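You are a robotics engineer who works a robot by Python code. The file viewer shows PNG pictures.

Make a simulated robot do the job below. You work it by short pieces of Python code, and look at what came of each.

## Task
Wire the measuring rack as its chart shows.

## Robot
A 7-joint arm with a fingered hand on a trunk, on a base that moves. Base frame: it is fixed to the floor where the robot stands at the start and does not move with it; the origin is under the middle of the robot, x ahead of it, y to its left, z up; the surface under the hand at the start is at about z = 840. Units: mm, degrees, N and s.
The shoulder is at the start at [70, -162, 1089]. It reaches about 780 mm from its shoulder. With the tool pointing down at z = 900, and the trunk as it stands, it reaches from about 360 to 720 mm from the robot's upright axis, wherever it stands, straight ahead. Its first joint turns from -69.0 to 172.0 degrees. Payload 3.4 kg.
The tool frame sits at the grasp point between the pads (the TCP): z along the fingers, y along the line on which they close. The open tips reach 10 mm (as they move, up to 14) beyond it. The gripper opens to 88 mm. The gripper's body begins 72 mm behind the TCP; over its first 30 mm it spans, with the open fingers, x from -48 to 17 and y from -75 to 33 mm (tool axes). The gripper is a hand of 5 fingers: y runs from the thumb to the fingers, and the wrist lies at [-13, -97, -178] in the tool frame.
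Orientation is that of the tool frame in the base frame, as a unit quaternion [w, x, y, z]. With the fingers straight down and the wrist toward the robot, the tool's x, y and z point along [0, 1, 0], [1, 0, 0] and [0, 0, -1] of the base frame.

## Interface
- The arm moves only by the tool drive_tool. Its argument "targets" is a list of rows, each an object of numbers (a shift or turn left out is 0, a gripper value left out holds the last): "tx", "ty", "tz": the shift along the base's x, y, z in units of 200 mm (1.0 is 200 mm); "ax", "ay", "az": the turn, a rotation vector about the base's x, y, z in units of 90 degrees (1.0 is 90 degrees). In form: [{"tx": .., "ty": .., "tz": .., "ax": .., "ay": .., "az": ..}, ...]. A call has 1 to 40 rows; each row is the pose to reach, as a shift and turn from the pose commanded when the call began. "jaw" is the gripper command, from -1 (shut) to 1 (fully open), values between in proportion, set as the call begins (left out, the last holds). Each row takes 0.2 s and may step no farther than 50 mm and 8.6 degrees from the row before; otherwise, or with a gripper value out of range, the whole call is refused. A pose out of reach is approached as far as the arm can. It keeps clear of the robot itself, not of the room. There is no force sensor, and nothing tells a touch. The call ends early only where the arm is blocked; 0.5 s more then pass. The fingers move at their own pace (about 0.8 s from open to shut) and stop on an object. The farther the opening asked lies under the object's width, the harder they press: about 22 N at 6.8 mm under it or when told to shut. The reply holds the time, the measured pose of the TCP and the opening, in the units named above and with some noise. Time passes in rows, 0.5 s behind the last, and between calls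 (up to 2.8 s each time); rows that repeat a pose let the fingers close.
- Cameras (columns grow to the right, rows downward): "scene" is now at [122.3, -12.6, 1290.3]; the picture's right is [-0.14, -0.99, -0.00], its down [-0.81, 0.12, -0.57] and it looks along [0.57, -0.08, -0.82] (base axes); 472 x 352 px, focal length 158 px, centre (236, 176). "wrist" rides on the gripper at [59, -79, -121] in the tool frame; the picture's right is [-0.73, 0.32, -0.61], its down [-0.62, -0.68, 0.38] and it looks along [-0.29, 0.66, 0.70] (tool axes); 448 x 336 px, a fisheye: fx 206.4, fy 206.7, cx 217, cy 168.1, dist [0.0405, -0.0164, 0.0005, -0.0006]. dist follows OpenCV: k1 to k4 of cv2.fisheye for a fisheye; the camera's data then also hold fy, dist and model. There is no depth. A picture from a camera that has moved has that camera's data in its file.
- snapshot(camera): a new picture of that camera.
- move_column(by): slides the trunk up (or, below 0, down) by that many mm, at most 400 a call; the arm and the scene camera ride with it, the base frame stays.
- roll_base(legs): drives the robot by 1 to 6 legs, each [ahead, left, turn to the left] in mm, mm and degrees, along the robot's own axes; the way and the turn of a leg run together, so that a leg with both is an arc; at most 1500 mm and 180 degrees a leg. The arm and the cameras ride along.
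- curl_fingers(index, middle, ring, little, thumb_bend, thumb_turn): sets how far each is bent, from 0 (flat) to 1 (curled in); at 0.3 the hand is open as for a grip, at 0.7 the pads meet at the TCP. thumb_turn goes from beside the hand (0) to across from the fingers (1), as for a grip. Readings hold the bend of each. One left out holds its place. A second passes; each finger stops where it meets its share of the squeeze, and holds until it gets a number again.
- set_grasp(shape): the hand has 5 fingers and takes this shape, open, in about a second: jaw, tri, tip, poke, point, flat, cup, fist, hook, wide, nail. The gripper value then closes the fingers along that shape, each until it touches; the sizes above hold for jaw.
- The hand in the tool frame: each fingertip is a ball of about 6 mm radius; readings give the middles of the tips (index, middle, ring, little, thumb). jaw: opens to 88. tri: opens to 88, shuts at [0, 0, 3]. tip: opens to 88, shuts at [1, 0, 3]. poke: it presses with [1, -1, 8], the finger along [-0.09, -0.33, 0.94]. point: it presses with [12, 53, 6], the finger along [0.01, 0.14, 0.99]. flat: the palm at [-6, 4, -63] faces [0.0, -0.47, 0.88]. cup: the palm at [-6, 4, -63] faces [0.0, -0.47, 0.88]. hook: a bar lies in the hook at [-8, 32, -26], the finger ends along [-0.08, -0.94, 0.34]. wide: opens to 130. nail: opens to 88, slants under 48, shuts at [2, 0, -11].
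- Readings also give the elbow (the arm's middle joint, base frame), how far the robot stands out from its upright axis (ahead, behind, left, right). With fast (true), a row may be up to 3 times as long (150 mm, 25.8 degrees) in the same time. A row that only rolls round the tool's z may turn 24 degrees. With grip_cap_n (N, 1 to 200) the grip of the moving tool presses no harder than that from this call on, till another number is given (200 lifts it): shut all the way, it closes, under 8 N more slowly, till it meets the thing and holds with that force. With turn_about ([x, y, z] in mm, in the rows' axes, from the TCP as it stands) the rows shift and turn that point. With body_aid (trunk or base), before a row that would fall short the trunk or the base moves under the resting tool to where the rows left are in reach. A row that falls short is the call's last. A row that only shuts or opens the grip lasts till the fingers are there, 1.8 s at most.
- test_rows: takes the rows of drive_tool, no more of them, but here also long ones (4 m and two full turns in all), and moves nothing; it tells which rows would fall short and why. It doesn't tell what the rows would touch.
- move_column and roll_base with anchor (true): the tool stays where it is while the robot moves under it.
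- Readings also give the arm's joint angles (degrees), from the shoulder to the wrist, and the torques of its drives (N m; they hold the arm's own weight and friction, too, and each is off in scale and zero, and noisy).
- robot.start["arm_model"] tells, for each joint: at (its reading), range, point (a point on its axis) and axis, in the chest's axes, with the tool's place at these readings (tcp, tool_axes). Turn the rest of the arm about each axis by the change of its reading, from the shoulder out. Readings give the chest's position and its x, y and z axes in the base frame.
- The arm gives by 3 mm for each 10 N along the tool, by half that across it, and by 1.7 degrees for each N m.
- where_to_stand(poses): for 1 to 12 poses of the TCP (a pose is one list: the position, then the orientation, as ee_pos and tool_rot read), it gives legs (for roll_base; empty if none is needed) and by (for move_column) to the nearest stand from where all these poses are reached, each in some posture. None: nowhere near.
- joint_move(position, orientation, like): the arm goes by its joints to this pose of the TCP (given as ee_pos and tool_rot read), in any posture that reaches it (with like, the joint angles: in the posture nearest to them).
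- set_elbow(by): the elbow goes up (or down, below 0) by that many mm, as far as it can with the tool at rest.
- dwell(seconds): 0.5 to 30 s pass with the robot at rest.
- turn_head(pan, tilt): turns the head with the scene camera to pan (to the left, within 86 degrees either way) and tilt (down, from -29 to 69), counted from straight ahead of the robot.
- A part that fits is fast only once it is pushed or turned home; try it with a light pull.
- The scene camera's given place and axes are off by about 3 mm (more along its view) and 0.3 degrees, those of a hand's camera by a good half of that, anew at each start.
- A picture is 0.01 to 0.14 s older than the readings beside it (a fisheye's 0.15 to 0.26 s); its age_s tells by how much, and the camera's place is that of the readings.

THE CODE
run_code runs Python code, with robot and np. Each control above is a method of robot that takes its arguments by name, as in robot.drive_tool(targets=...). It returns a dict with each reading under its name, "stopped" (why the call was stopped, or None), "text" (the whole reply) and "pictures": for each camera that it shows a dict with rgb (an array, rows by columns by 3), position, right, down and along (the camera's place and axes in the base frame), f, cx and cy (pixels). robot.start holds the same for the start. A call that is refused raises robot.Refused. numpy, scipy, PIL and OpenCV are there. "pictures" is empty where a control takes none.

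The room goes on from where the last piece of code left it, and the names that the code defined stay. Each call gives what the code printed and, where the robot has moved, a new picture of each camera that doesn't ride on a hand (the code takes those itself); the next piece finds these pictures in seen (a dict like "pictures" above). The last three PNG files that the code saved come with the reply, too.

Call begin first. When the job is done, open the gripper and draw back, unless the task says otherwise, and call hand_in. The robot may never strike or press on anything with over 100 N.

Request:
begin()

```text
The code runs in /workdir/runs/start0.
t: 0.0
ee_pos: [525.8, -158.5, 1155.9]
tool_rot: [-0.001, 0.707, 0.707, 0.0]
grip_width: 87.5
shape: jaw
bend: [0.3, 0.3, 0.3, 0.3, 0.3, 0.97]
fingertips: [[5.1, 49.0, 1.9], [-9.0, 49.5, 3.5], [-22.4, 49.5, 0.3], [-36.1, 47.8, -16.0], [0.0, -49.3, 1.7]]
joint angles: [133.3, 42.3, -103.2, 93.5, 94.2, -80.8, 50.3]
joint torques: [9.31, -2.61, 3.09, -2.17, -0.46, 0.26, -0.02]
elbow: [254.4, -347.5, 1254.5]
trunk travel left (down, up): [-575.0, 365.0]
robot x, y, heading: [1.8, 1.1, 0.1]
stands out: [589.0, 261.0, 261.0, 422.0]
chest position: [0.7, -1.3, 1088.6]
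chest axes: [[1.0, 0.0, -0.0007], [0.0, 1.0, 0.0017], [0.0007, -0.0017, 1.0]]
head pan, tilt: [-8.3, 54.9]
at 0 s; pictures: scene
```

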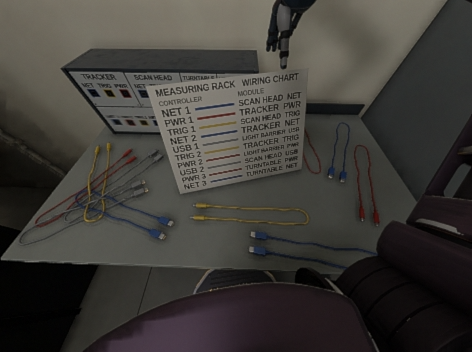

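```python
import numpy as np, cv2, json
from PIL import Image
print({k:(v if k not in('pictures',) else None) for k,v in robot.start.items()})
def save(img,name,s=3):
    im=Image.fromarray(img); im=im.resize((im.width*s,im.height*s),Image.BICUBIC); im.save(name)
r=robot.snapshot(camera='scene'); 
print(r.keys())
p=r['pictures']['scene']; print({k:v for k,v in p.items() if k!='rgb'})
save(p['rgb'],'scene.png')
r=robot.snapshot(camera='wrist'); p=r['pictures']['wrist']; print({k:v for k,v in p.items() if k!='rgb'})
save(p['rgb'],'wrist.png')
```

```text
{'stopped': None, 'text': 't: 0.0\nee_pos: [525.8, -158.5, 1155.9]\ntool_rot: [-0.001, 0.707, 0.707, 0.0]\ngrip_width: 87.5\nshape: jaw\nbend: [0.3, 0.3, 0.3, 0.3, 0.3, 0.97]\nfingertips: [[5.1, 49.0, 1.9], [-9.0, 49.5, 3.5], [-22.4, 49.5, 0.3], [-36.1, 47.8, -16.0], [0.0, -49.3, 1.7]]\njoint angles: [133.3, 42.3, -103.2, 93.5, 94.2, -80.8, 50.3]\njoint torques: [9.31, -2.61, 3.09, -2.17, -0.46, 0.26, -0.02]\nelbow: [254.4, -347.5, 1254.5]\ntrunk travel left (down, up): [-575.0, 365.0]\nrobot x, y, heading: [1.8, 1.1, 0.1]\nstands out: [589.0, 261.0, 261.0, 422.0]\nchest position: [0.7, -1.3, 1088.6]\nchest axes: [[1.0, 0.0, -0.0007], [0.0, 1.0, 0.0017], [0.0007, -0.0017, 1.0]]\nhead pan, tilt: [-8.3, 54.9]', 't': 0.0, 'ee_pos': [525.8, -158.5, 1155.9], 'tool_rot': [-0.001, 0.707, 0.707, 0.0], 'grip_width': 87.5, 'shape': 'jaw', 'bend': [0.3, 0.3, 0.3, 0.3, 0.3, 0.97], 'fingertips': [[5.1, 49.0, 1.9], [-9.0, 49.5, 3.5], [-22.4, 49.5, 0.3], [-36.1, 47.8, -16.0], [0.0, -49.3, 1.7]], 'joint angles': [133.3, 42.3, -103.2, 93.5, 94.2, -80.8, 50.3], 'joint torques': [9.31, -2.61, 3.09, -2.17, -0.46, 0.26, -0.02], 'elbow': [254.4, -347.5, 1254.5], 'trunk travel left (down, up)': [-575.0, 365.0], 'robot x, y, heading': [1.8, 1.1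, 0.1], 'stands out': [589.0, 261.0, 261.0, 422.0], 'chest position': [0.7, -1.3, 1088.6], 'chest axes': [[1.0, 0.0, -0.0007], [0.0, 1.0, 0.0017], [0.0007, -0.0017, 1.0]], 'head pan, tilt': [-8.3, 54.9], 'pictures': None, 'arm_model': {'at': [133.33, 42.31, -103.25, 93.48, 94.16, -80.81, 50.28], 'range': [[-66.0, 170.0], [-23.0, 147.0], [-147.0, 147.0], [2.0, 144.0], [-164.0, 164.0], [-81.0, 81.0], [-172.0, 172.0]], 'point': [[69.2, -93.3, 0.2], [69.2, -159.8, 0.3], [119.0, -222.2, 47.5], [253.4, -347.0, 165.6], [319.9, -301.4, 201.6], [426.3, -166.5, 246.1], [459.5, -166.6, 202.2]], 'axis': [[0.0, -1.0, 0.0017], [0.6868, -0.0012, -0.7269], [0.5375, -0.6723, 0.509], [-0.5564, 0.1708, 0.8132], [0.5998, 0.7598, 0.2508], [0.6139, -0.638, 0.4649], [0.6024, -0.0019, -0.7982]], 'slides': [False, False, False, False, False, False, False], 'tcp': [523.4, -154.3, 68.3], 'tool_axes': [[0.0001, 1.0, -0.0024], [1.0, -0.0001, 0.0007], [0.0007, -0.0024, -1.0]]}}
dict_keys(['stopped', 'text', 'taken', 'pictures'])
{'position': array([ 122.3,  -12.6, 1290.3]), 'right': array([-0.1443, -0.9895, -0.0015]), 'down': array([-0.8102,  0.1191, -0.5739]), 'along': array([ 0.5681, -0.0816, -0.8189]), 'f': 158.2, 'cx': 236.0, 'cy': 176.0, 'age_s': 0.038}
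{'position': array([ 445.4,  -99.7, 1275.5]), 'right': array([ 0.323 , -0.7275,  0.6054]), 'down': array([-0.6822, -0.6223, -0.3839]), 'along': array([ 0.656 , -0.289 , -0.6973]), 'f': 206.4, 'cx': 217.0, 'cy': 168.1, 'fy': 206.7, 'dist': array([ 0.0405, -0.0164,  0.0005, -0.0006]), 'model': 'fisheye', 'age_s': 0.207}
at 0 s; pictures: scene.png, wrist.png
```

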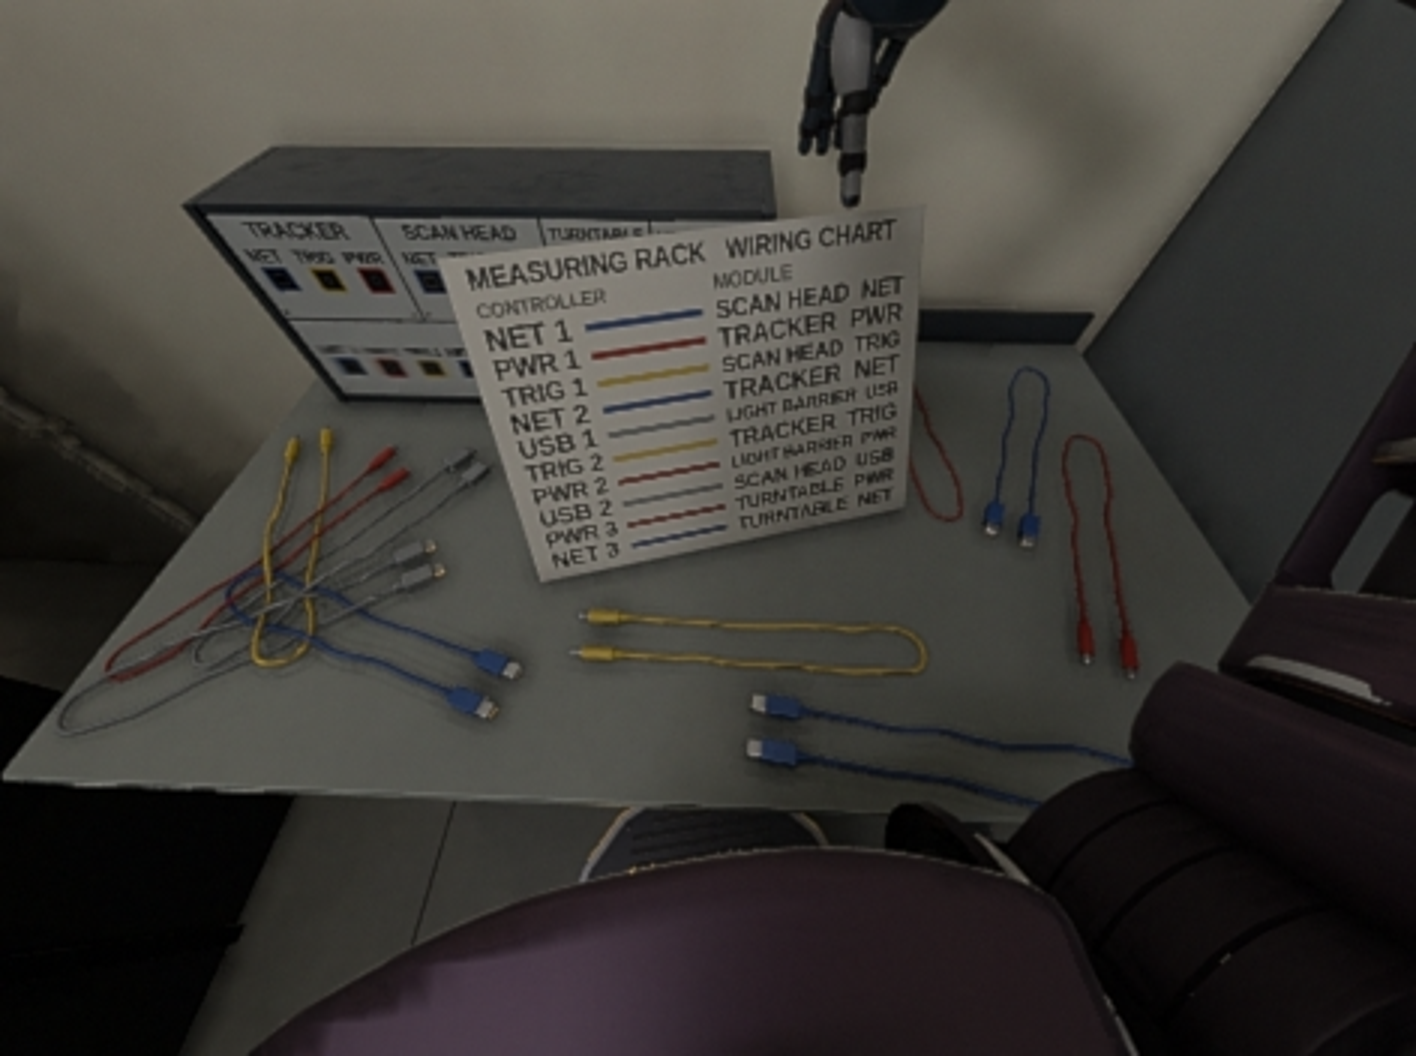

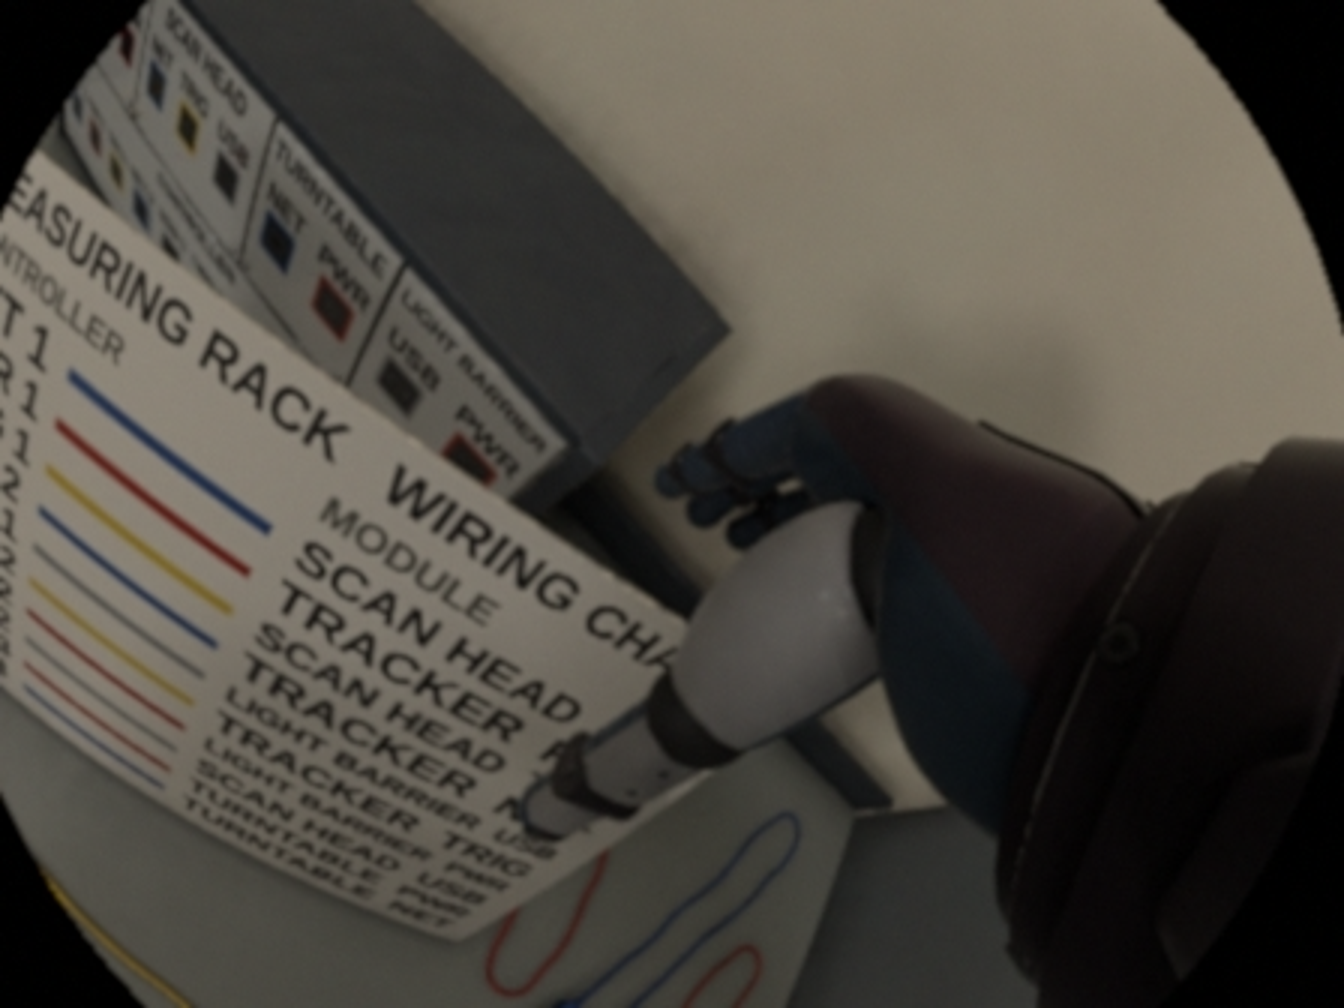

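```python
import time,os
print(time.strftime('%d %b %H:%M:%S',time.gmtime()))
lib='''
import numpy as np, cv2, json, time
from PIL import Image
from scipy.spatial.transform import Rotation as Rot
def save(img,name,s=3):
    im=Image.fromarray(np.clip(img,0,255).astype(np.uint8))
    if s!=1: im=im.resize((int(im.width*s),int(im.height*s)),Image.BICUBIC)
    im.save(name)
def bright(img,g=0.7,k=1.0):
    return (np.clip(img/255.*k,0,1)**g*255).astype(np.uint8)
def camR(p):
    return np.array([p['right'],p['down'],p['along']]).T
def proj(p,X):
    X=np.asarray(X,float); sh=X.shape[:-1]
    c=(X.reshape(-1,3)-p['position'])@camR(p)
    if p.get('model')=='fisheye':
        r=np.hypot(c[:,0],c[:,1])+1e-9; th=np.arctan2(r,c[:,2]); k=p['dist']
        td=th*(1+k[0]*th**2+k[1]*th**4+k[2]*th**6+k[3]*th**8)
        td=np.where(th>1.6,1e3,td)
        u=p['cx']+p['f']*td*c[:,0]/r; v=p['cy']+p['fy']*td*c[:,1]/r
    else:
        z=np.where(c[:,2]>1,c[:,2],1e-3)
        u=p['cx']+p['f']*c[:,0]/z; v=p['cy']+p['f']*c[:,1]/z
    return np.stack([u,v],-1).reshape(sh+(2,))
def ray(p,u,v):
    if p.get('model')=='fisheye':
        x=(u-p['cx'])/p['f']; y=(v-p['cy'])/p['fy']; td=np.hypot(x,y)+1e-12; th=td; k=p['dist']
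        for i in range(20):
            th=td/(1+k[0]*th**2+k[1]*th**4+k[2]*th**6+k[3]*th**8)
        d=np.array([np.sin(th)*x/td,np.sin(th)*y/td,np.cos(th)])
    else:
        d=np.array([(u-p['cx'])/p['f'],(v-p['cy'])/p['f'],1.]); d/=np.linalg.norm(d)
    return camR(p)@d
def onplane(p,u,v,P0,n):
    d=ray(p,u,v); n=np.array(n,float); t=(np.array(P0,float)-p['position'])@n/(d@n)
    return p['position']+t*d
def onz(p,u,v,z=840): return onplane(p,u,v,[0,0,z],[0,0,1])
def tri(obs):
    A=np.zeros((3,3)); b=np.zeros(3)
    for p,u,v in obs:
        d=ray(p,u,v); M=np.eye(3)-np.outer(d,d); A+=M; b+=M@p['position']
    X=np.linalg.solve(A,b)
    return X,[np.round(proj(p,X)-[u,v],1).tolist() for p,u,v in obs]
def rect(p,O,U,V,w,h,s=1.0):
    # picture of plane: O top-left corner, U right, V down, w,h in mm, s px/mm
    a=(np.arange(int(w*s))+.5)/s; b=(np.arange(int(h*s))+.5)/s
    X=np.array(O,float)+a[None,:,None]*np.array(U,float)+b[:,None,None]*np.array(V,float)
    uv=proj(p,X).astype(np.float32)
    return cv2.remap(p['rgb'],uv[...,0],uv[...,1],cv2.INTER_CUBIC)
def topdown(p,x0,x1,y0,y1,z=840,s=1.0,grid=50,g=0.7):
    im=bright(rect(p,[x1,y1,z],[0,-1,0],[-1,0,0],y1-y0,x1-x0,s),g).copy()
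    if grid:
        for x in np.arange(np.ceil(x0/grid)*grid,x1,grid):
            r=int((x1-x)*s); im[r,::4]=255; cv2.putText(im,str(int(x)),(2,r-2),0,0.4,(0,255,255),1)
        for y in np.arange(np.ceil(y0/grid)*grid,y1,grid):
            c=min(int((y1-y)*s),im.shape[1]-1); im[::4,c]=255; cv2.putText(im,str(int(y)),(c+2,12),0,0.4,(0,255,255),1)
    return im
def q2R(q): return Rot.from_quat([q[1],q[2],q[3],q[0]]).as_matrix()
def R2q(R):
    q=Rot.from_matrix(R).as_quat(); return [float(q[3]),float(q[0]),float(q[1]),float(q[2])]
'''
open('lib.py','w').write(lib); exec(lib)
np.set_printoptions(precision=2,suppress=True,linewidth=150)
def snap(c,n=1):
    ps=[robot.snapshot(camera=c)['pictures'][c] for i in range(n)]
    p=dict(ps[-1]); 
    if n>1: p['rgb']=np.mean([q['rgb'] for q in ps],0).round().astype(np.uint8)
    return p
S0=snap('scene',4); W0=snap('wrist',2)
save(topdown(S0,150,800,-600,600,s=1.2),'top.png',1)
for n,(u,v) in dict(chartBL=(541,582),chartBR=(906,508),rackBL=(339,401),tabFL=(3,778),tabBR=(1083,348)).items(): print(n,onz(S0,u/3-.33,v/3-.33))
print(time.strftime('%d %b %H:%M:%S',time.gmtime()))
```

```text
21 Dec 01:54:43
Traceback (most recent call last):
  File "code2", line 73, in <module>
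    save(topdown(S0,150,800,-600,600,s=1.2),'top.png',1)
         ~~~~~~~^^^^^^^^^^^^^^^^^^^^^^^^^^^
IndexError: index 780 is out of bounds for axis 0 with size 780
at 0 s; pictures: none, as the robot has not moved
```

```python
lib=lib.replace("r=int((x1-x)*s);","r=min(int((x1-x)*s),im.shape[0]-1);")
open('lib.py','w').write(lib); exec(lib)
save(topdown(S0,150,800,-600,600,s=1.2),'top.png',1)
for n,(u,v) in dict(chartBL=(541,582),chartBR=(906,508),rackBL=(339,401),tabFL=(3,778),tabBR=(1083,348)).items(): print(n,onz(S0,u/3-.33,v/3-.33))
print(os.getcwd())
```

```text
chartBL [392.07 131.27 840.  ]
chartBR [ 430.78 -294.76  840.  ]
rackBL [732.98 434.11 840.  ]
tabFL [266.39 572.67 840.  ]
tabBR [ 694.03 -691.77  840.  ]
/workdir/runs/start0
at 0 s; pictures: top.png
```

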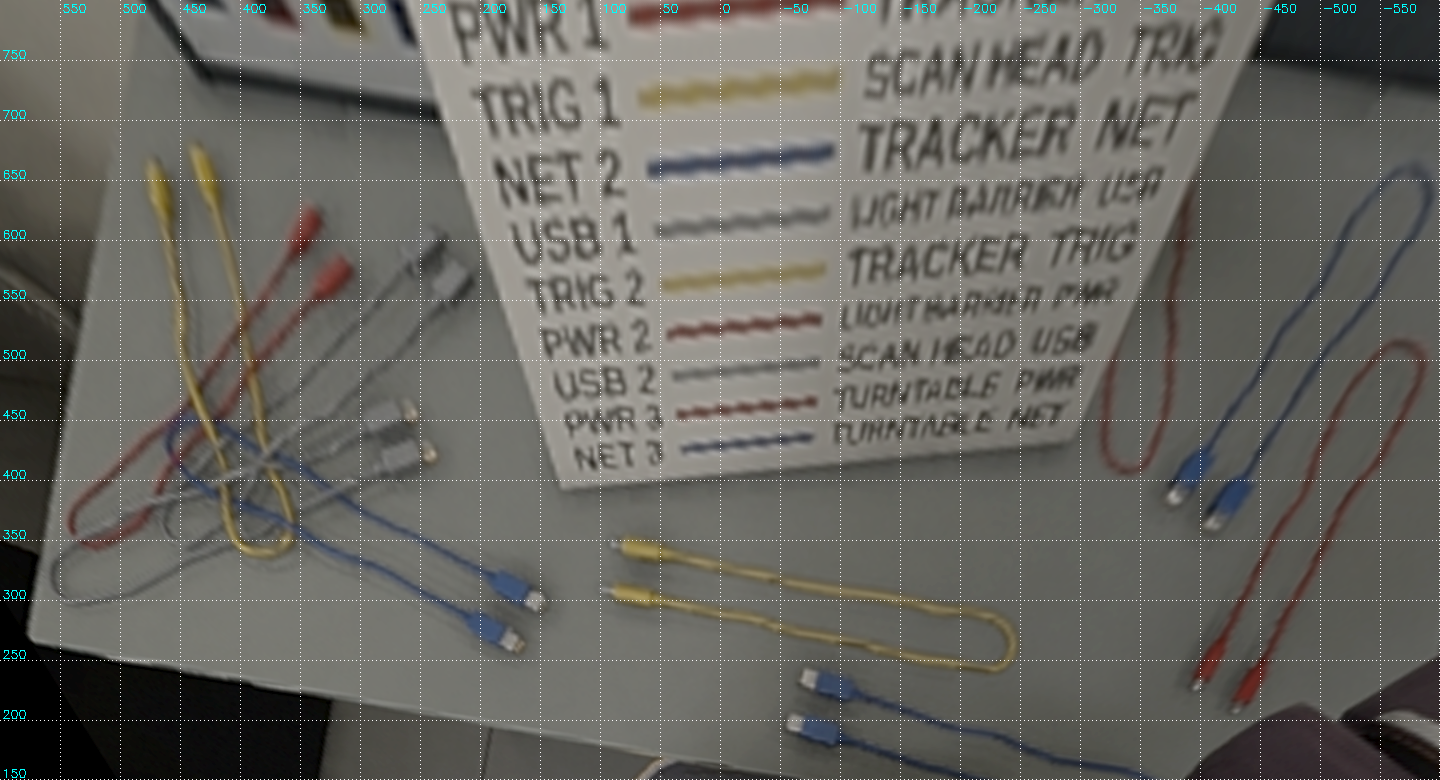

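```python
r=robot.move_column(by=340); print(r['text'])
r=robot.turn_head(pan=-5,tilt=55); 
S1=snap('scene',4); W1=snap('wrist',3)
save(bright(S1['rgb']),'scene.png'); save(bright(W1['rgb']),'wrist.png')
```

```text
t: 4.5
ee_pos: [526.2, -158.3, 1495.2]
tool_rot: [-0.001, 0.707, 0.707, 0.0]
grip_width: 87.5
shape: jaw
bend: [0.3, 0.3, 0.3, 0.3, 0.3, 0.97]
fingertips: [[5.1, 49.0, 1.9], [-9.0, 49.5, 3.5], [-22.4, 49.5, 0.3], [-36.1, 47.8, -16.0], [0.0, -49.3, 1.7]]
joint angles: [133.2, 42.2, -103.0, 93.1, 94.3, -81.0, 50.1]
joint torques: [9.75, -3.05, 3.17, -2.17, -0.39, 0.25, 0.06]
elbow: [253.7, -350.9, 1590.6]
trunk travel left (down, up): [-915.0, 25.0]
robot x, y, heading: [1.8, 1.1, 0.1]
stands out: [590.0, 261.0, 261.0, 422.0]
chest position: [1.3, -2.8, 1426.9]
chest axes: [[1.0, 0.0, -0.0008], [0.0, 1.0, 0.0017], [0.0008, -0.0017, 1.0]]
head pan, tilt: [-8.3, 54.9]
at 6 s; pictures: scene, scene.png, wrist.png
```

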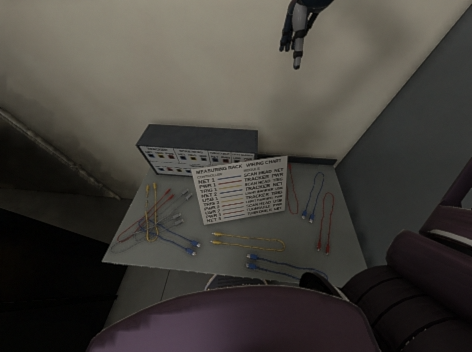

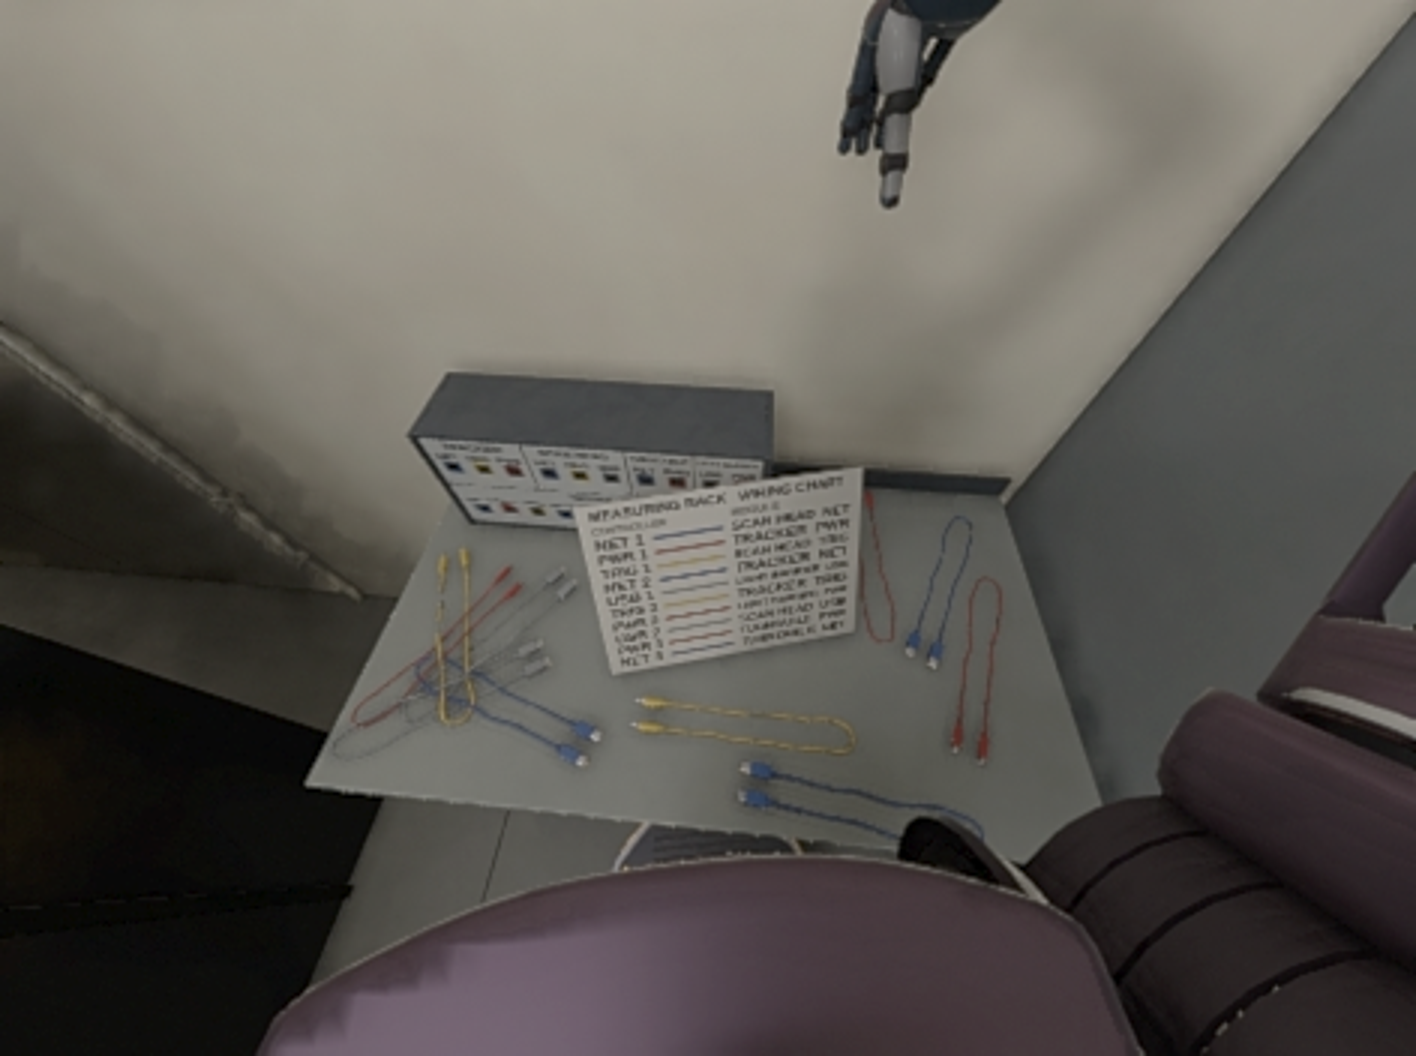

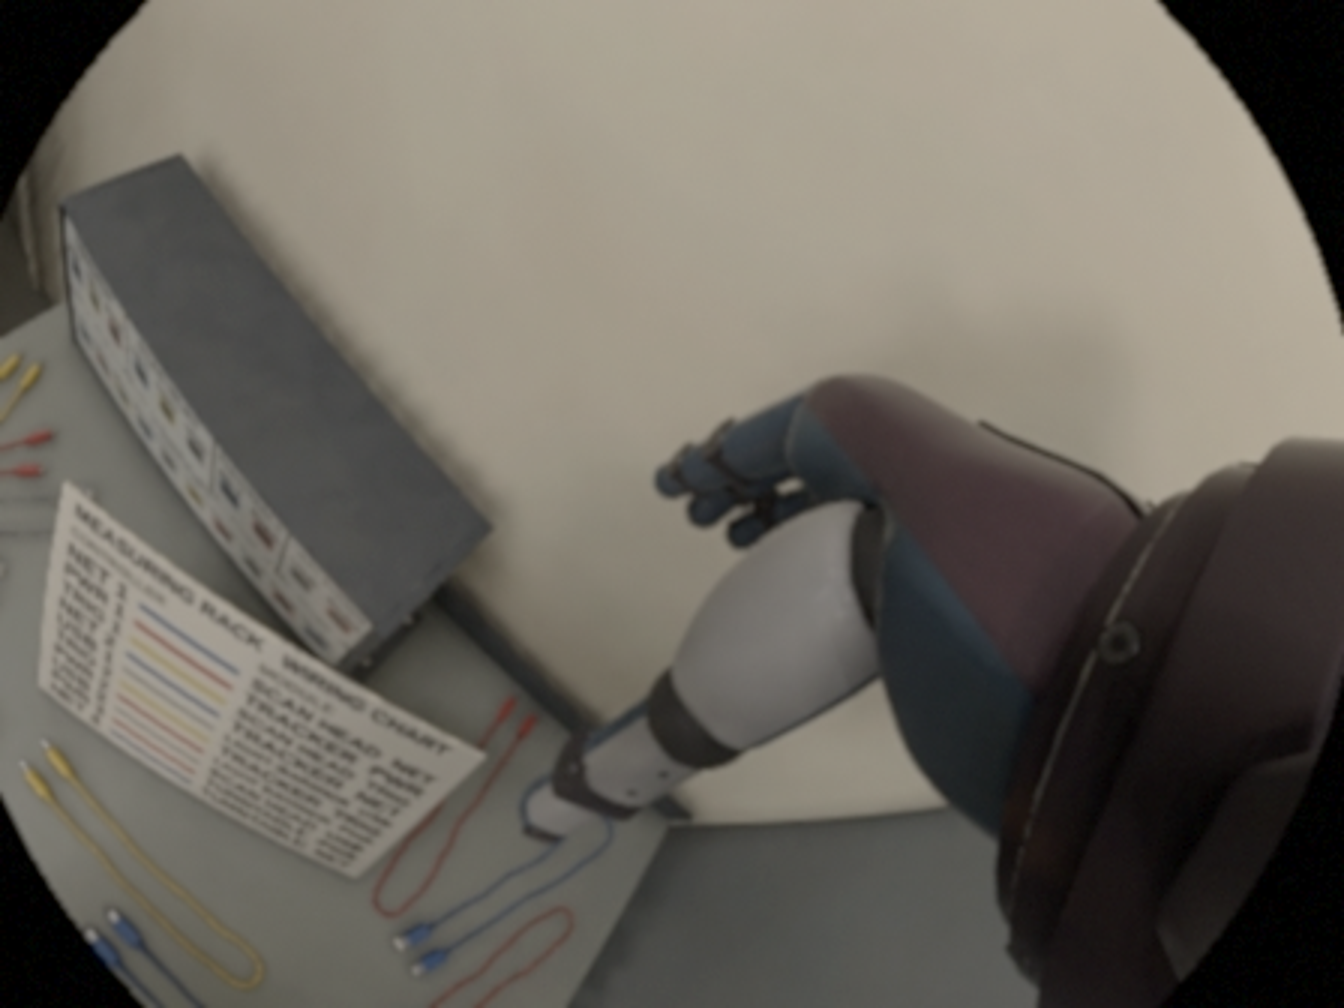

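```python
def T(*obs):
    return tri([(p,u/3-.33,v/3-.33) for p,u,v in obs])
pts={}
pts['chartTL']=T((S0,439,258),(S1,573,506),(W1,65,483))
pts['chartTR']=T((S0,925,206),(S1,863,467),(W1,487,757))
pts['chartBL']=T((S0,541,582),(S1,613,675),(W1,39,684))
pts['chartBR']=T((S0,906,508),(S1,855,632),(W1,356,879),(W0,458,941))
pts['rackTFL']=T((S0,184,205),(S1,409,435),(W1,60,209))
pts['rackTBL']=T((S0,274,147),(S1,448,373),(W1,181,155))
pts['rackTBR']=T((S0,770,151),(S1,773,391),(W1,492,526),(W0,731,329))
pts['rackTFR']=T((S0,776,216),(S1,772,461),(W0,577,441))
pts['rackBFL']=T((S0,339,401),(S1,472,523))
pts['tabFL']=T((S0,3,778),(S1,307,785))
pts['tabBR']=T((S0,1083,348),(S1,1003,500))
for k,v in pts.items(): print(k,v)
```

```text
chartTL (array([ 536.89,  142.32, 1109.7 ]), [[-0.8, -0.9], [0.2, 0.7], [0.6, -0.4]])
chartTR (array([ 577.8 , -276.12, 1105.7 ]), [[-0.4, -0.3], [-0.2, 0.3], [0.6, 0.4]])
chartBL (array([388.03, 129.38, 848.07]), [[-0.2, -0.2], [-0.3, 0.2], [0.5, 0.4]])
chartBR (array([ 426.1 , -288.  ,  847.62]), [[-0.6, -0.1], [-0.4, 0.3], [0.3, 0.1], [1.2, 0.8]])
rackTFL (array([ 716.6 ,  417.37, 1093.71]), [[0.6, -0.4], [0.4, 0.8], [-0.1, -1.1]])
rackTBL (array([ 875.89,  394.01, 1093.35]), [[-0.3, -0.4], [-0.0, 0.3], [0.3, -0.0]])
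rackTBR (array([ 776.79, -175.51, 1091.62]), [[-1.0, 0.2], [-0.3, 0.4], [0.8, 1.0], [1.4, -0.4]])
rackTFR (array([ 616.23, -143.83, 1091.21]), [[-1.8, -0.7], [-1.1, 0.2], [5.3, 6.5]])
rackBFL (array([722.78, 423.02, 849.16]), [[0.7, -0.4], [-0.4, 0.3]])
tabFL (array([267.84, 577.35, 836.23]), [[0.2, -0.1], [-0.1, 0.1]])
tabBR (array([ 684.22, -676.49,  849.33]), [[-0.5, -0.2], [0.3, 0.2]])
at 6 s; pictures: none, as the robot has not moved
```

```python
lib2='''
AM=robot.start['arm_model']
def fk_chest(q):
    R=np.eye(3); t=np.zeros(3); P=[]; A=[]
    for i in range(7):
        p0=np.array(AM['point'][i]); a0=np.array(AM['axis'][i]); a0=a0/np.linalg.norm(a0)
        P.append(R@p0+t); A.append(R@a0)
        Ri=Rot.from_rotvec(a0*np.radians(q[i]-AM['at'][i])).as_matrix()
        t=R@(p0-Ri@p0)+t; R=R@Ri
    return R@np.array(AM['tcp'])+t, R@np.array(AM['tool_axes']).T, np.array(P), np.array(A)
class St: pass
if 'st' not in globals():
    st=St(); st.last=None; st.p=None; st.R=None
def upd(r,sync=False):
    st.last=r; st.mp=np.array(r['ee_pos']); st.mR=q2R(r['tool_rot']); st.q=np.array(r['joint angles'])
    if sync or st.p is None: st.p=st.mp.copy(); st.R=st.mR.copy()
    return r
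def info(r=None):
    r=r or st.last
    print('t',r['t'],'pos',r['ee_pos'],'err',np.round(st.mp-st.p,1),'rerr',np.round(np.degrees(Rot.from_matrix(st.mR@st.R.T).as_rotvec()),1),'q',r['joint angles'],'elb',r['elbow'],'w',r['grip_width'],'chz',r['chest position'][2],'stop',r['stopped'])
def row(p,R,p0,R0):
    d=(np.array(p)-p0)/200; a=np.degrees(Rot.from_matrix(R@R0.T).as_rotvec())/90
    return dict(tx=float(d[0]),ty=float(d[1]),tz=float(d[2]),ax=float(a[0]),ay=float(a[1]),az=float(a[2]))
def interp(p0,R0,p1,R1,step=30,astep=6):
    rv=Rot.from_matrix(R1@R0.T).as_rotvec()
    n=int(max(1,np.ceil(np.linalg.norm(p1-p0)/step),np.ceil(np.degrees(np.linalg.norm(rv))/astep)))
    return [(p0+(p1-p0)*k/n,Rot.from_rotvec(rv*k/n).as_matrix()@R0) for k in range(1,n+1)]
def mkpath(wps,step=30,astep=6):
    p0,R0=st.p,st.R; out=[]
    for p,R in wps:
        p=p0 if p is None else np.array(p,float); R=R0 if R is None else R
        out+=interp(p0,R0,p,R,step,astep); p0,R0=p,R
    return out
def runpath(path,hold=0,quiet=False,**kw):
    path=list(path)+[path[-1]]*hold
    for i in range(0,len(path),40):
        ch=path[i:i+40]
        r=robot.drive_tool(targets=[row(p,R,st.p,st.R) for p,R in ch],**kw)
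        st.p,st.R=ch[-1][0].copy(),ch[-1][1].copy(); upd(r)
        if r['stopped']:
            print('STOPPED',r['stopped']); info(); upd(r,True); return r
    if not quiet: info()
    return r
def go(p=None,R=None,step=30,astep=6,hold=0,**kw):
    return runpath(mkpath([(p,R)],step,astep),hold,**kw)
def test(wps):
    p0,R0=st.p,st.R; rows=[]
    for p,R in wps:
        p0=p0 if p is None else np.array(p,float); R0=R0 if R is None else R
        rows.append(row(p0,R0,st.p,st.R))
    return robot.test_rows(targets=rows)
def rot(axis,deg):
    a=np.array(axis,float); return Rot.from_rotvec(a/np.linalg.norm(a)*np.radians(deg)).as_matrix()
Rdown=np.array([[0,1,0],[1,0,0],[0,0,-1.]]).T
def unit(v): v=np.array(v,float); return v/np.linalg.norm(v)
'''
open('lib2.py','w').write(lib2); exec(lib2)
r=robot.dwell(seconds=0.5); upd(r,True); info()
w=snap('wrist'); 
print(st.mR.T@(w['position']-st.mp), st.mR.T@camR(w))
R1=rot([0,1,0],25)@Rdown
print(test([([600,-120,1400],R1)]))
print(fk_chest(st.q)[0]+r['chest position'])
```

```text
t 6.1 pos [525.5, -158.6, 1495.4] err [0. 0. 0.] rerr [0. 0. 0.] q [133.3, 42.1, -103.0, 93.0, 94.3, -81.0, 50.0] elb [255.6, -348.0, 1593.1] w 87.5 chz 1426.9 stop None
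[  58.17  -79.07 -121.71] [[-0.73 -0.62 -0.29]
 [ 0.32 -0.68  0.66]
 [-0.61  0.38  0.7 ]]
{'stopped': None, 'text': 'every row is in reach\nfingertips at the last pose, as now bent (base frame): [[642.0, -113.0, 1378.0], [643.0, -127.0, 1377.0], [644.0, -141.0, 1380.0], [649.0, -154.0, 1395.0], [553.0, -118.0, 1421.0]]', 'every row is in reach': '', 'fingertips at the last pose, as now bent (base frame)': [[642.0, -113.0, 1378.0], [643.0, -127.0, 1377.0], [644.0, -141.0, 1380.0], [649.0, -154.0, 1395.0], [553.0, -118.0, 1421.0]], 'pictures': {}}
[ 525.11 -156.49 1497.14]
at 6 s; pictures: scene
```

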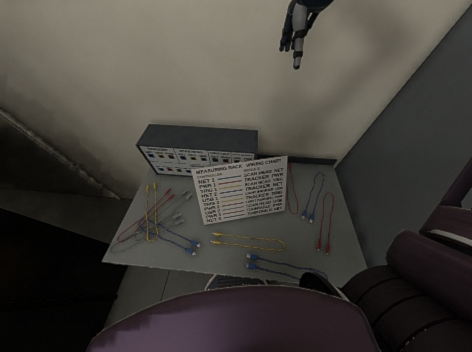

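```python
R1=rot([0,0,1],80)@Rdown
print(test([([520,-350,1480],R1)])['text'])
go([520,-350,1480],R1)
r=robot.move_column(by=-270); upd(r,True); info()
W2=snap('wrist',3); save(bright(W2['rgb']),'wrist.png')
```

```text
would fall short: row 1 (row 1: joint 3, 6 at its end (1 is at the shoulder); short by 47.0 mm and 20.0 degrees; no clear posture reaches the last pose from here; it does with the base 0.0 mm ahead and -200.0 to the left; it does with the tool turned by [-5.0, -30.0, 0.0] degrees about the base axes; with body_aid the robot looks for a place from which the rows are in reach)
fingertips at the last pose, as now bent (base frame): [[522.0, -299.0, 1479.0], [536.0, -301.0, 1478.0], [550.0, -303.0, 1481.0], [562.0, -307.0, 1497.0], [510.0, -398.0, 1480.0]]
t 9.5 pos [518.5, -300.9, 1483.7] err [-1.5 49.1  3.7] rerr [  0.2  -0.1 -19.3] q [143.9, 44.1, -144.9, 59.1, 158.2, -80.7, -60.9] elb [226.4, -365.7, 1603.4] w 87.5 chz 1429.3 stop None
t 13.5 pos [519.2, -298.9, 1216.2] err [0. 0. 0.] rerr [0. 0. 0.] q [144.4, 43.5, -146.6, 59.0, 159.6, -80.4, -61.6] elb [226.4, -361.4, 1337.5] w 87.5 chz 1159.4 stop None
at 13 s; pictures: scene, wrist.png
```

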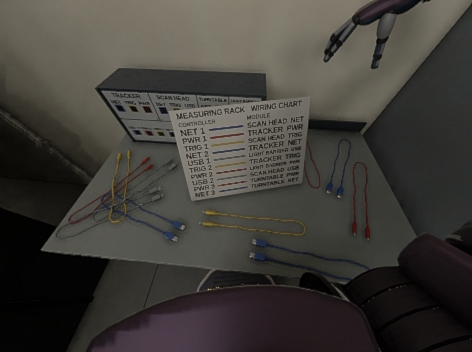

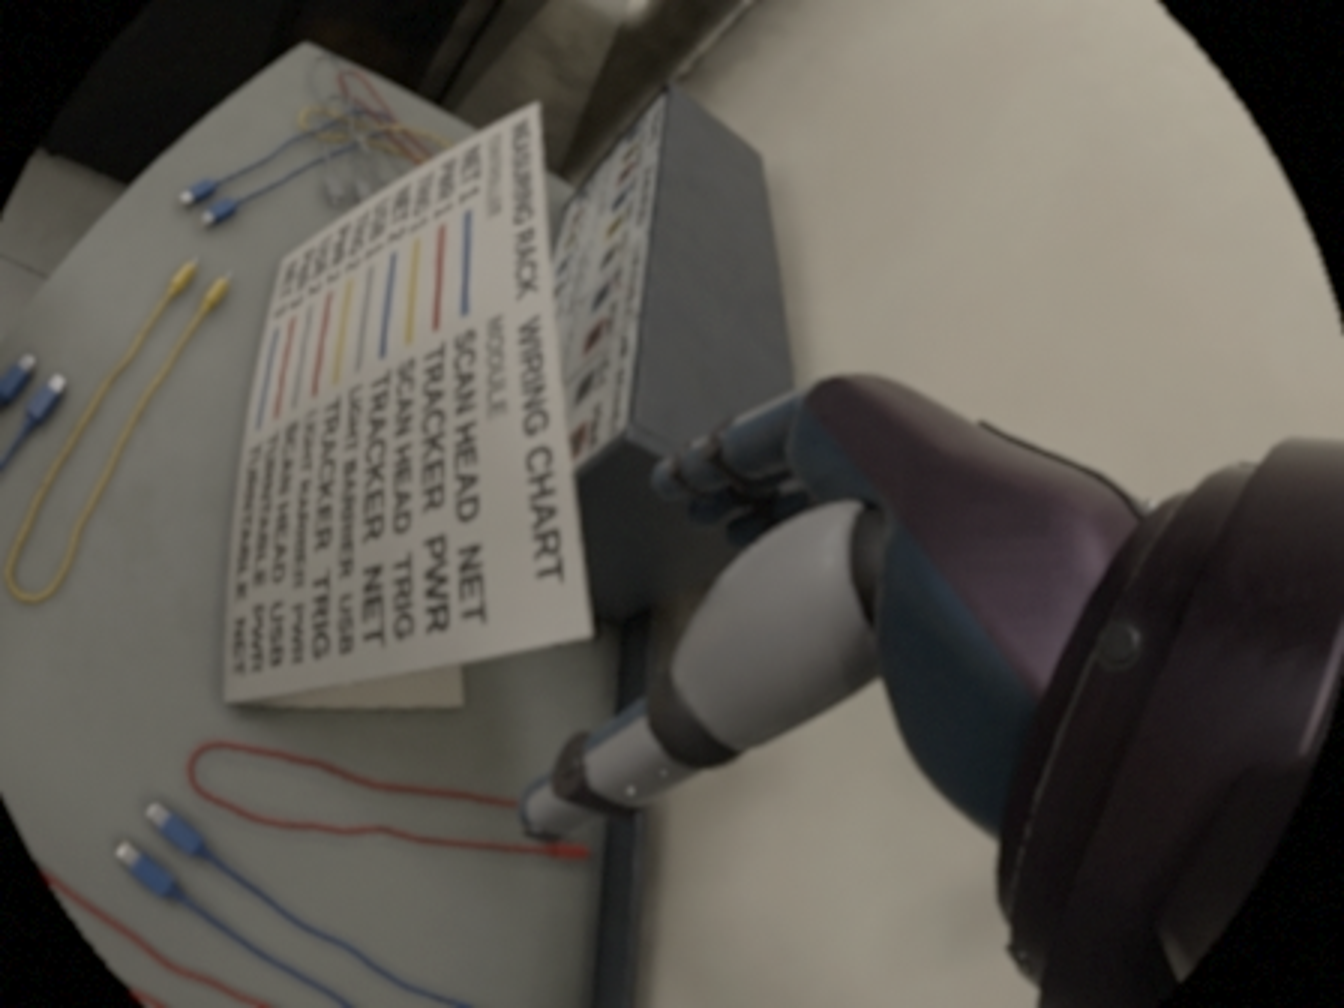

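```python
print(onz(W2,462/3,707/3,845),onz(W2,226/3,703/3,845))
ims=[]
for pan,tilt in [(70,40),(-70,40),(0,15),(35,60)]:
    robot.turn_head(pan=pan,tilt=tilt); s=snap('scene',2); ims.append(bright(s['rgb'],0.6))
save(np.vstack([np.hstack(ims[:2]),np.hstack(ims[2:])]),'around.png',1.6)
r=robot.turn_head(pan=-8,tilt=52); upd(r)
```

```text
[ 617.59 -271.39  845.  ] [ 429.13 -287.63  845.  ]
at 23 s; pictures: scene, around.png
```

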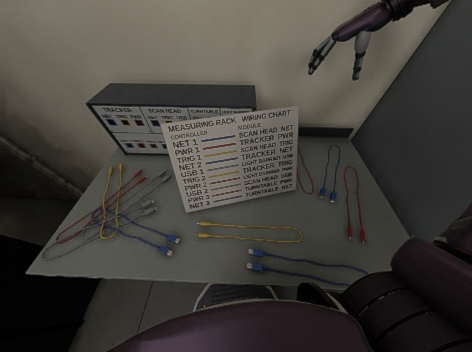

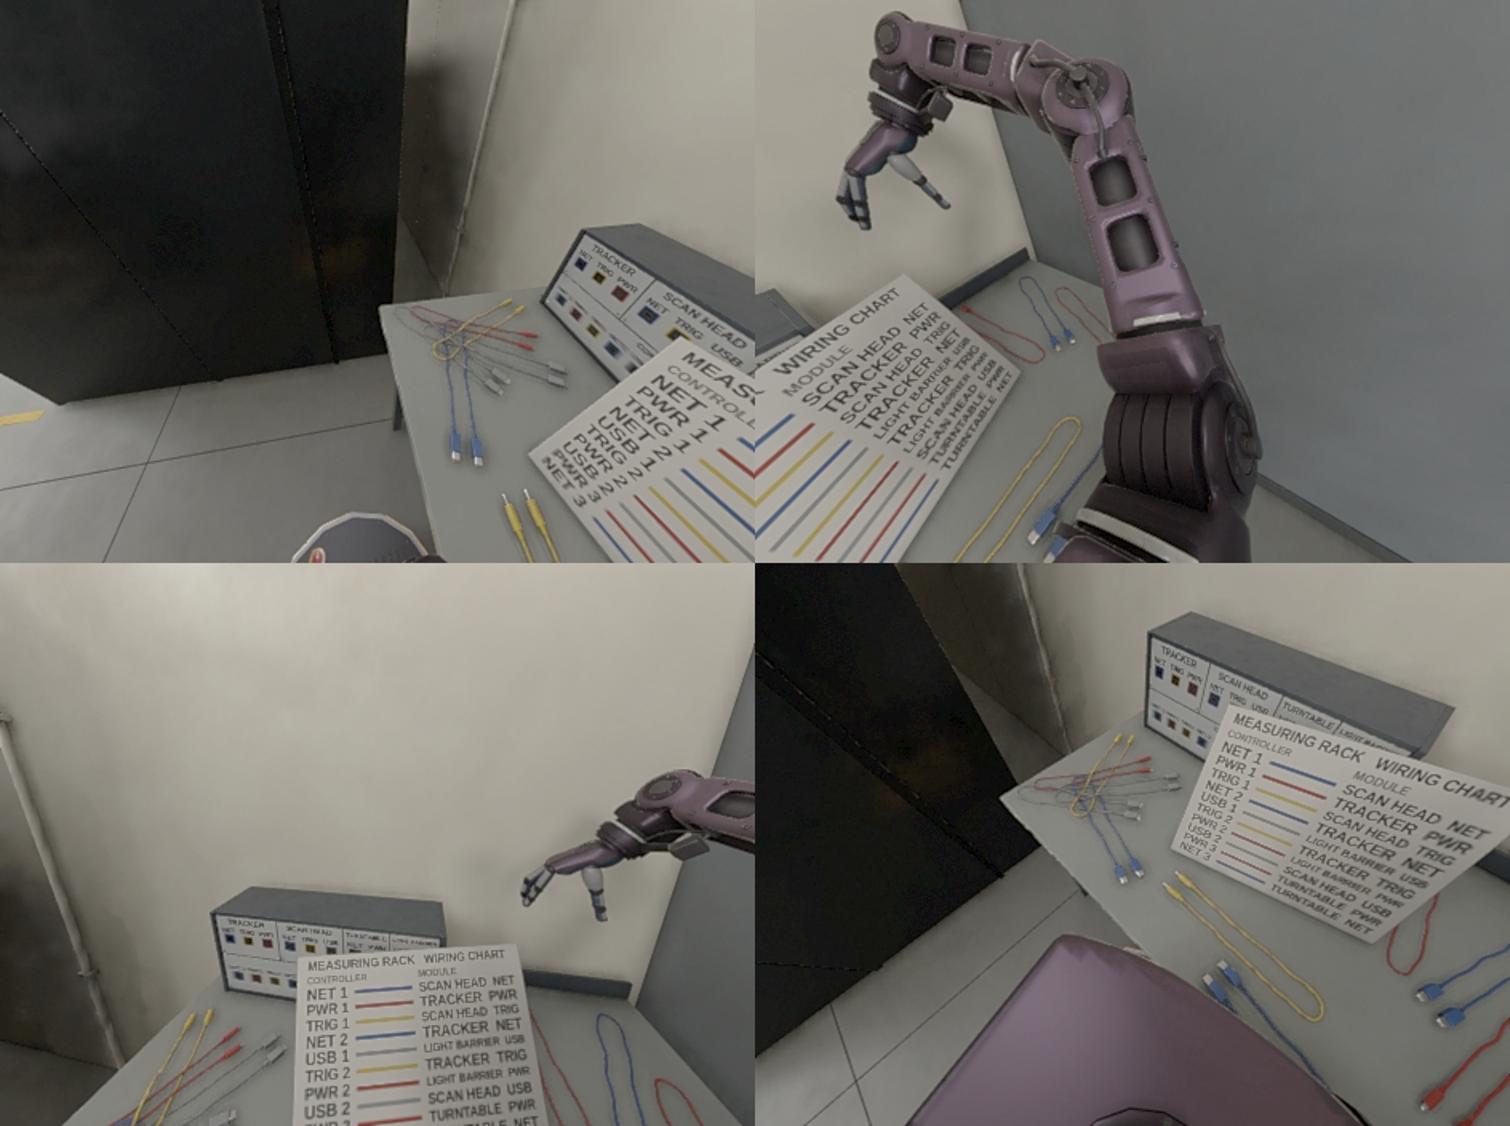

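```python
TH=-9.9
RT=rot([0,0,1],TH)   # table axes in base
def toT(p): return np.asarray(p,float)@RT
def frT(p): return np.asarray(p,float)@RT.T
def lineplane(p,a,b):
    n=np.cross(ray(p,a[0]/3-.33,a[1]/3-.33),ray(p,b[0]/3-.33,b[1]/3-.33)); n/=np.linalg.norm(n); return n,n@p['position']
L=[lineplane(S0,(1340,0),(1087,352)),lineplane(S1,(1416,15),(1012,505)),lineplane(W1,(668,827),(945,807)),lineplane(W0,(852,817),(945,807))]
A=np.array([l[0] for l in L]); b=np.array([l[1] for l in L]); print(A)
xy=np.linalg.lstsq(A[:,:2],b-A[:,2]*1000,rcond=None)[0]; print('corner',xy,toT([*xy,0]))
for k,v in pts.items(): print(k,toT(v[0]))
print('splash top right',toT(T((S0,1095,313),(S1,1011,478),(W1,693,820),(W0,893,806))[0]))
print('rackTFR',T((S0,776,216),(S1,772,461),(W2,630,428)),toT(T((S0,776,216),(S1,772,461),(W2,630,428))[0]))
print('rackTBL',toT(T((S0,274,147),(S1,448,373),(W1,181,155),(W2,762,156))[0]))
print('chartTR',T((S0,925,206),(S1,863,467),(W1,487,757),(W2,593,637)))
print('chartTL',T((S0,439,258),(S1,573,506),(W1,65,483),(W2,540,102)))
im=np.hstack([bright(W2['rgb'][190:260,60:220]),bright(W2['rgb'][20:90,100:260])]); save(im,'crop.png',5)
```

```text
[[ 0.77  0.64 -0.01]
 [ 0.77  0.64 -0.01]
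 [-0.92 -0.4   0.01]
 [-0.92 -0.39 -0.  ]]
corner [ 718.41 -736.02] [ 834.25 -601.55    0.  ]
chartTL [ 504.43  232.51 1109.7 ]
chartTR [ 616.67 -172.67 1105.7 ]
chartBL [360.01 194.16 848.07]
chartBR [ 469.27 -210.46  847.62]
rackTFL [ 634.18  534.36 1093.71]
rackTBL [ 795.1   538.73 1093.35]
rackTBR [ 795.4   -39.35 1091.62]
rackTFR [ 631.79  -35.74 1091.21]
rackBFL [639.29 540.98 849.16]
tabFL [164.59 614.8  836.23]
tabBR [ 790.34 -548.78  849.33]
splash top right [ 806.83 -543.1   894.62]
rackTFR (array([ 614.17, -147.28, 1094.06]), [[-0.4, -1.6], [-0.2, 0.0], [-1.8, 1.6]]) [ 630.34  -39.49 1094.06]
rackTBL [ 798.23  541.39 1090.44]
chartTR (array([ 577.13, -275.04, 1107.17]), [[-0.5, -0.8], [-0.3, 0.2], [0.4, 0.3], [-0.8, 1.0]])
chartTL (array([ 537.39,  142.52, 1108.95]), [[-0.7, -0.7], [0.3, 0.8], [0.7, -0.5], [0.1, -0.2]])
at 23 s; pictures: crop.png
```

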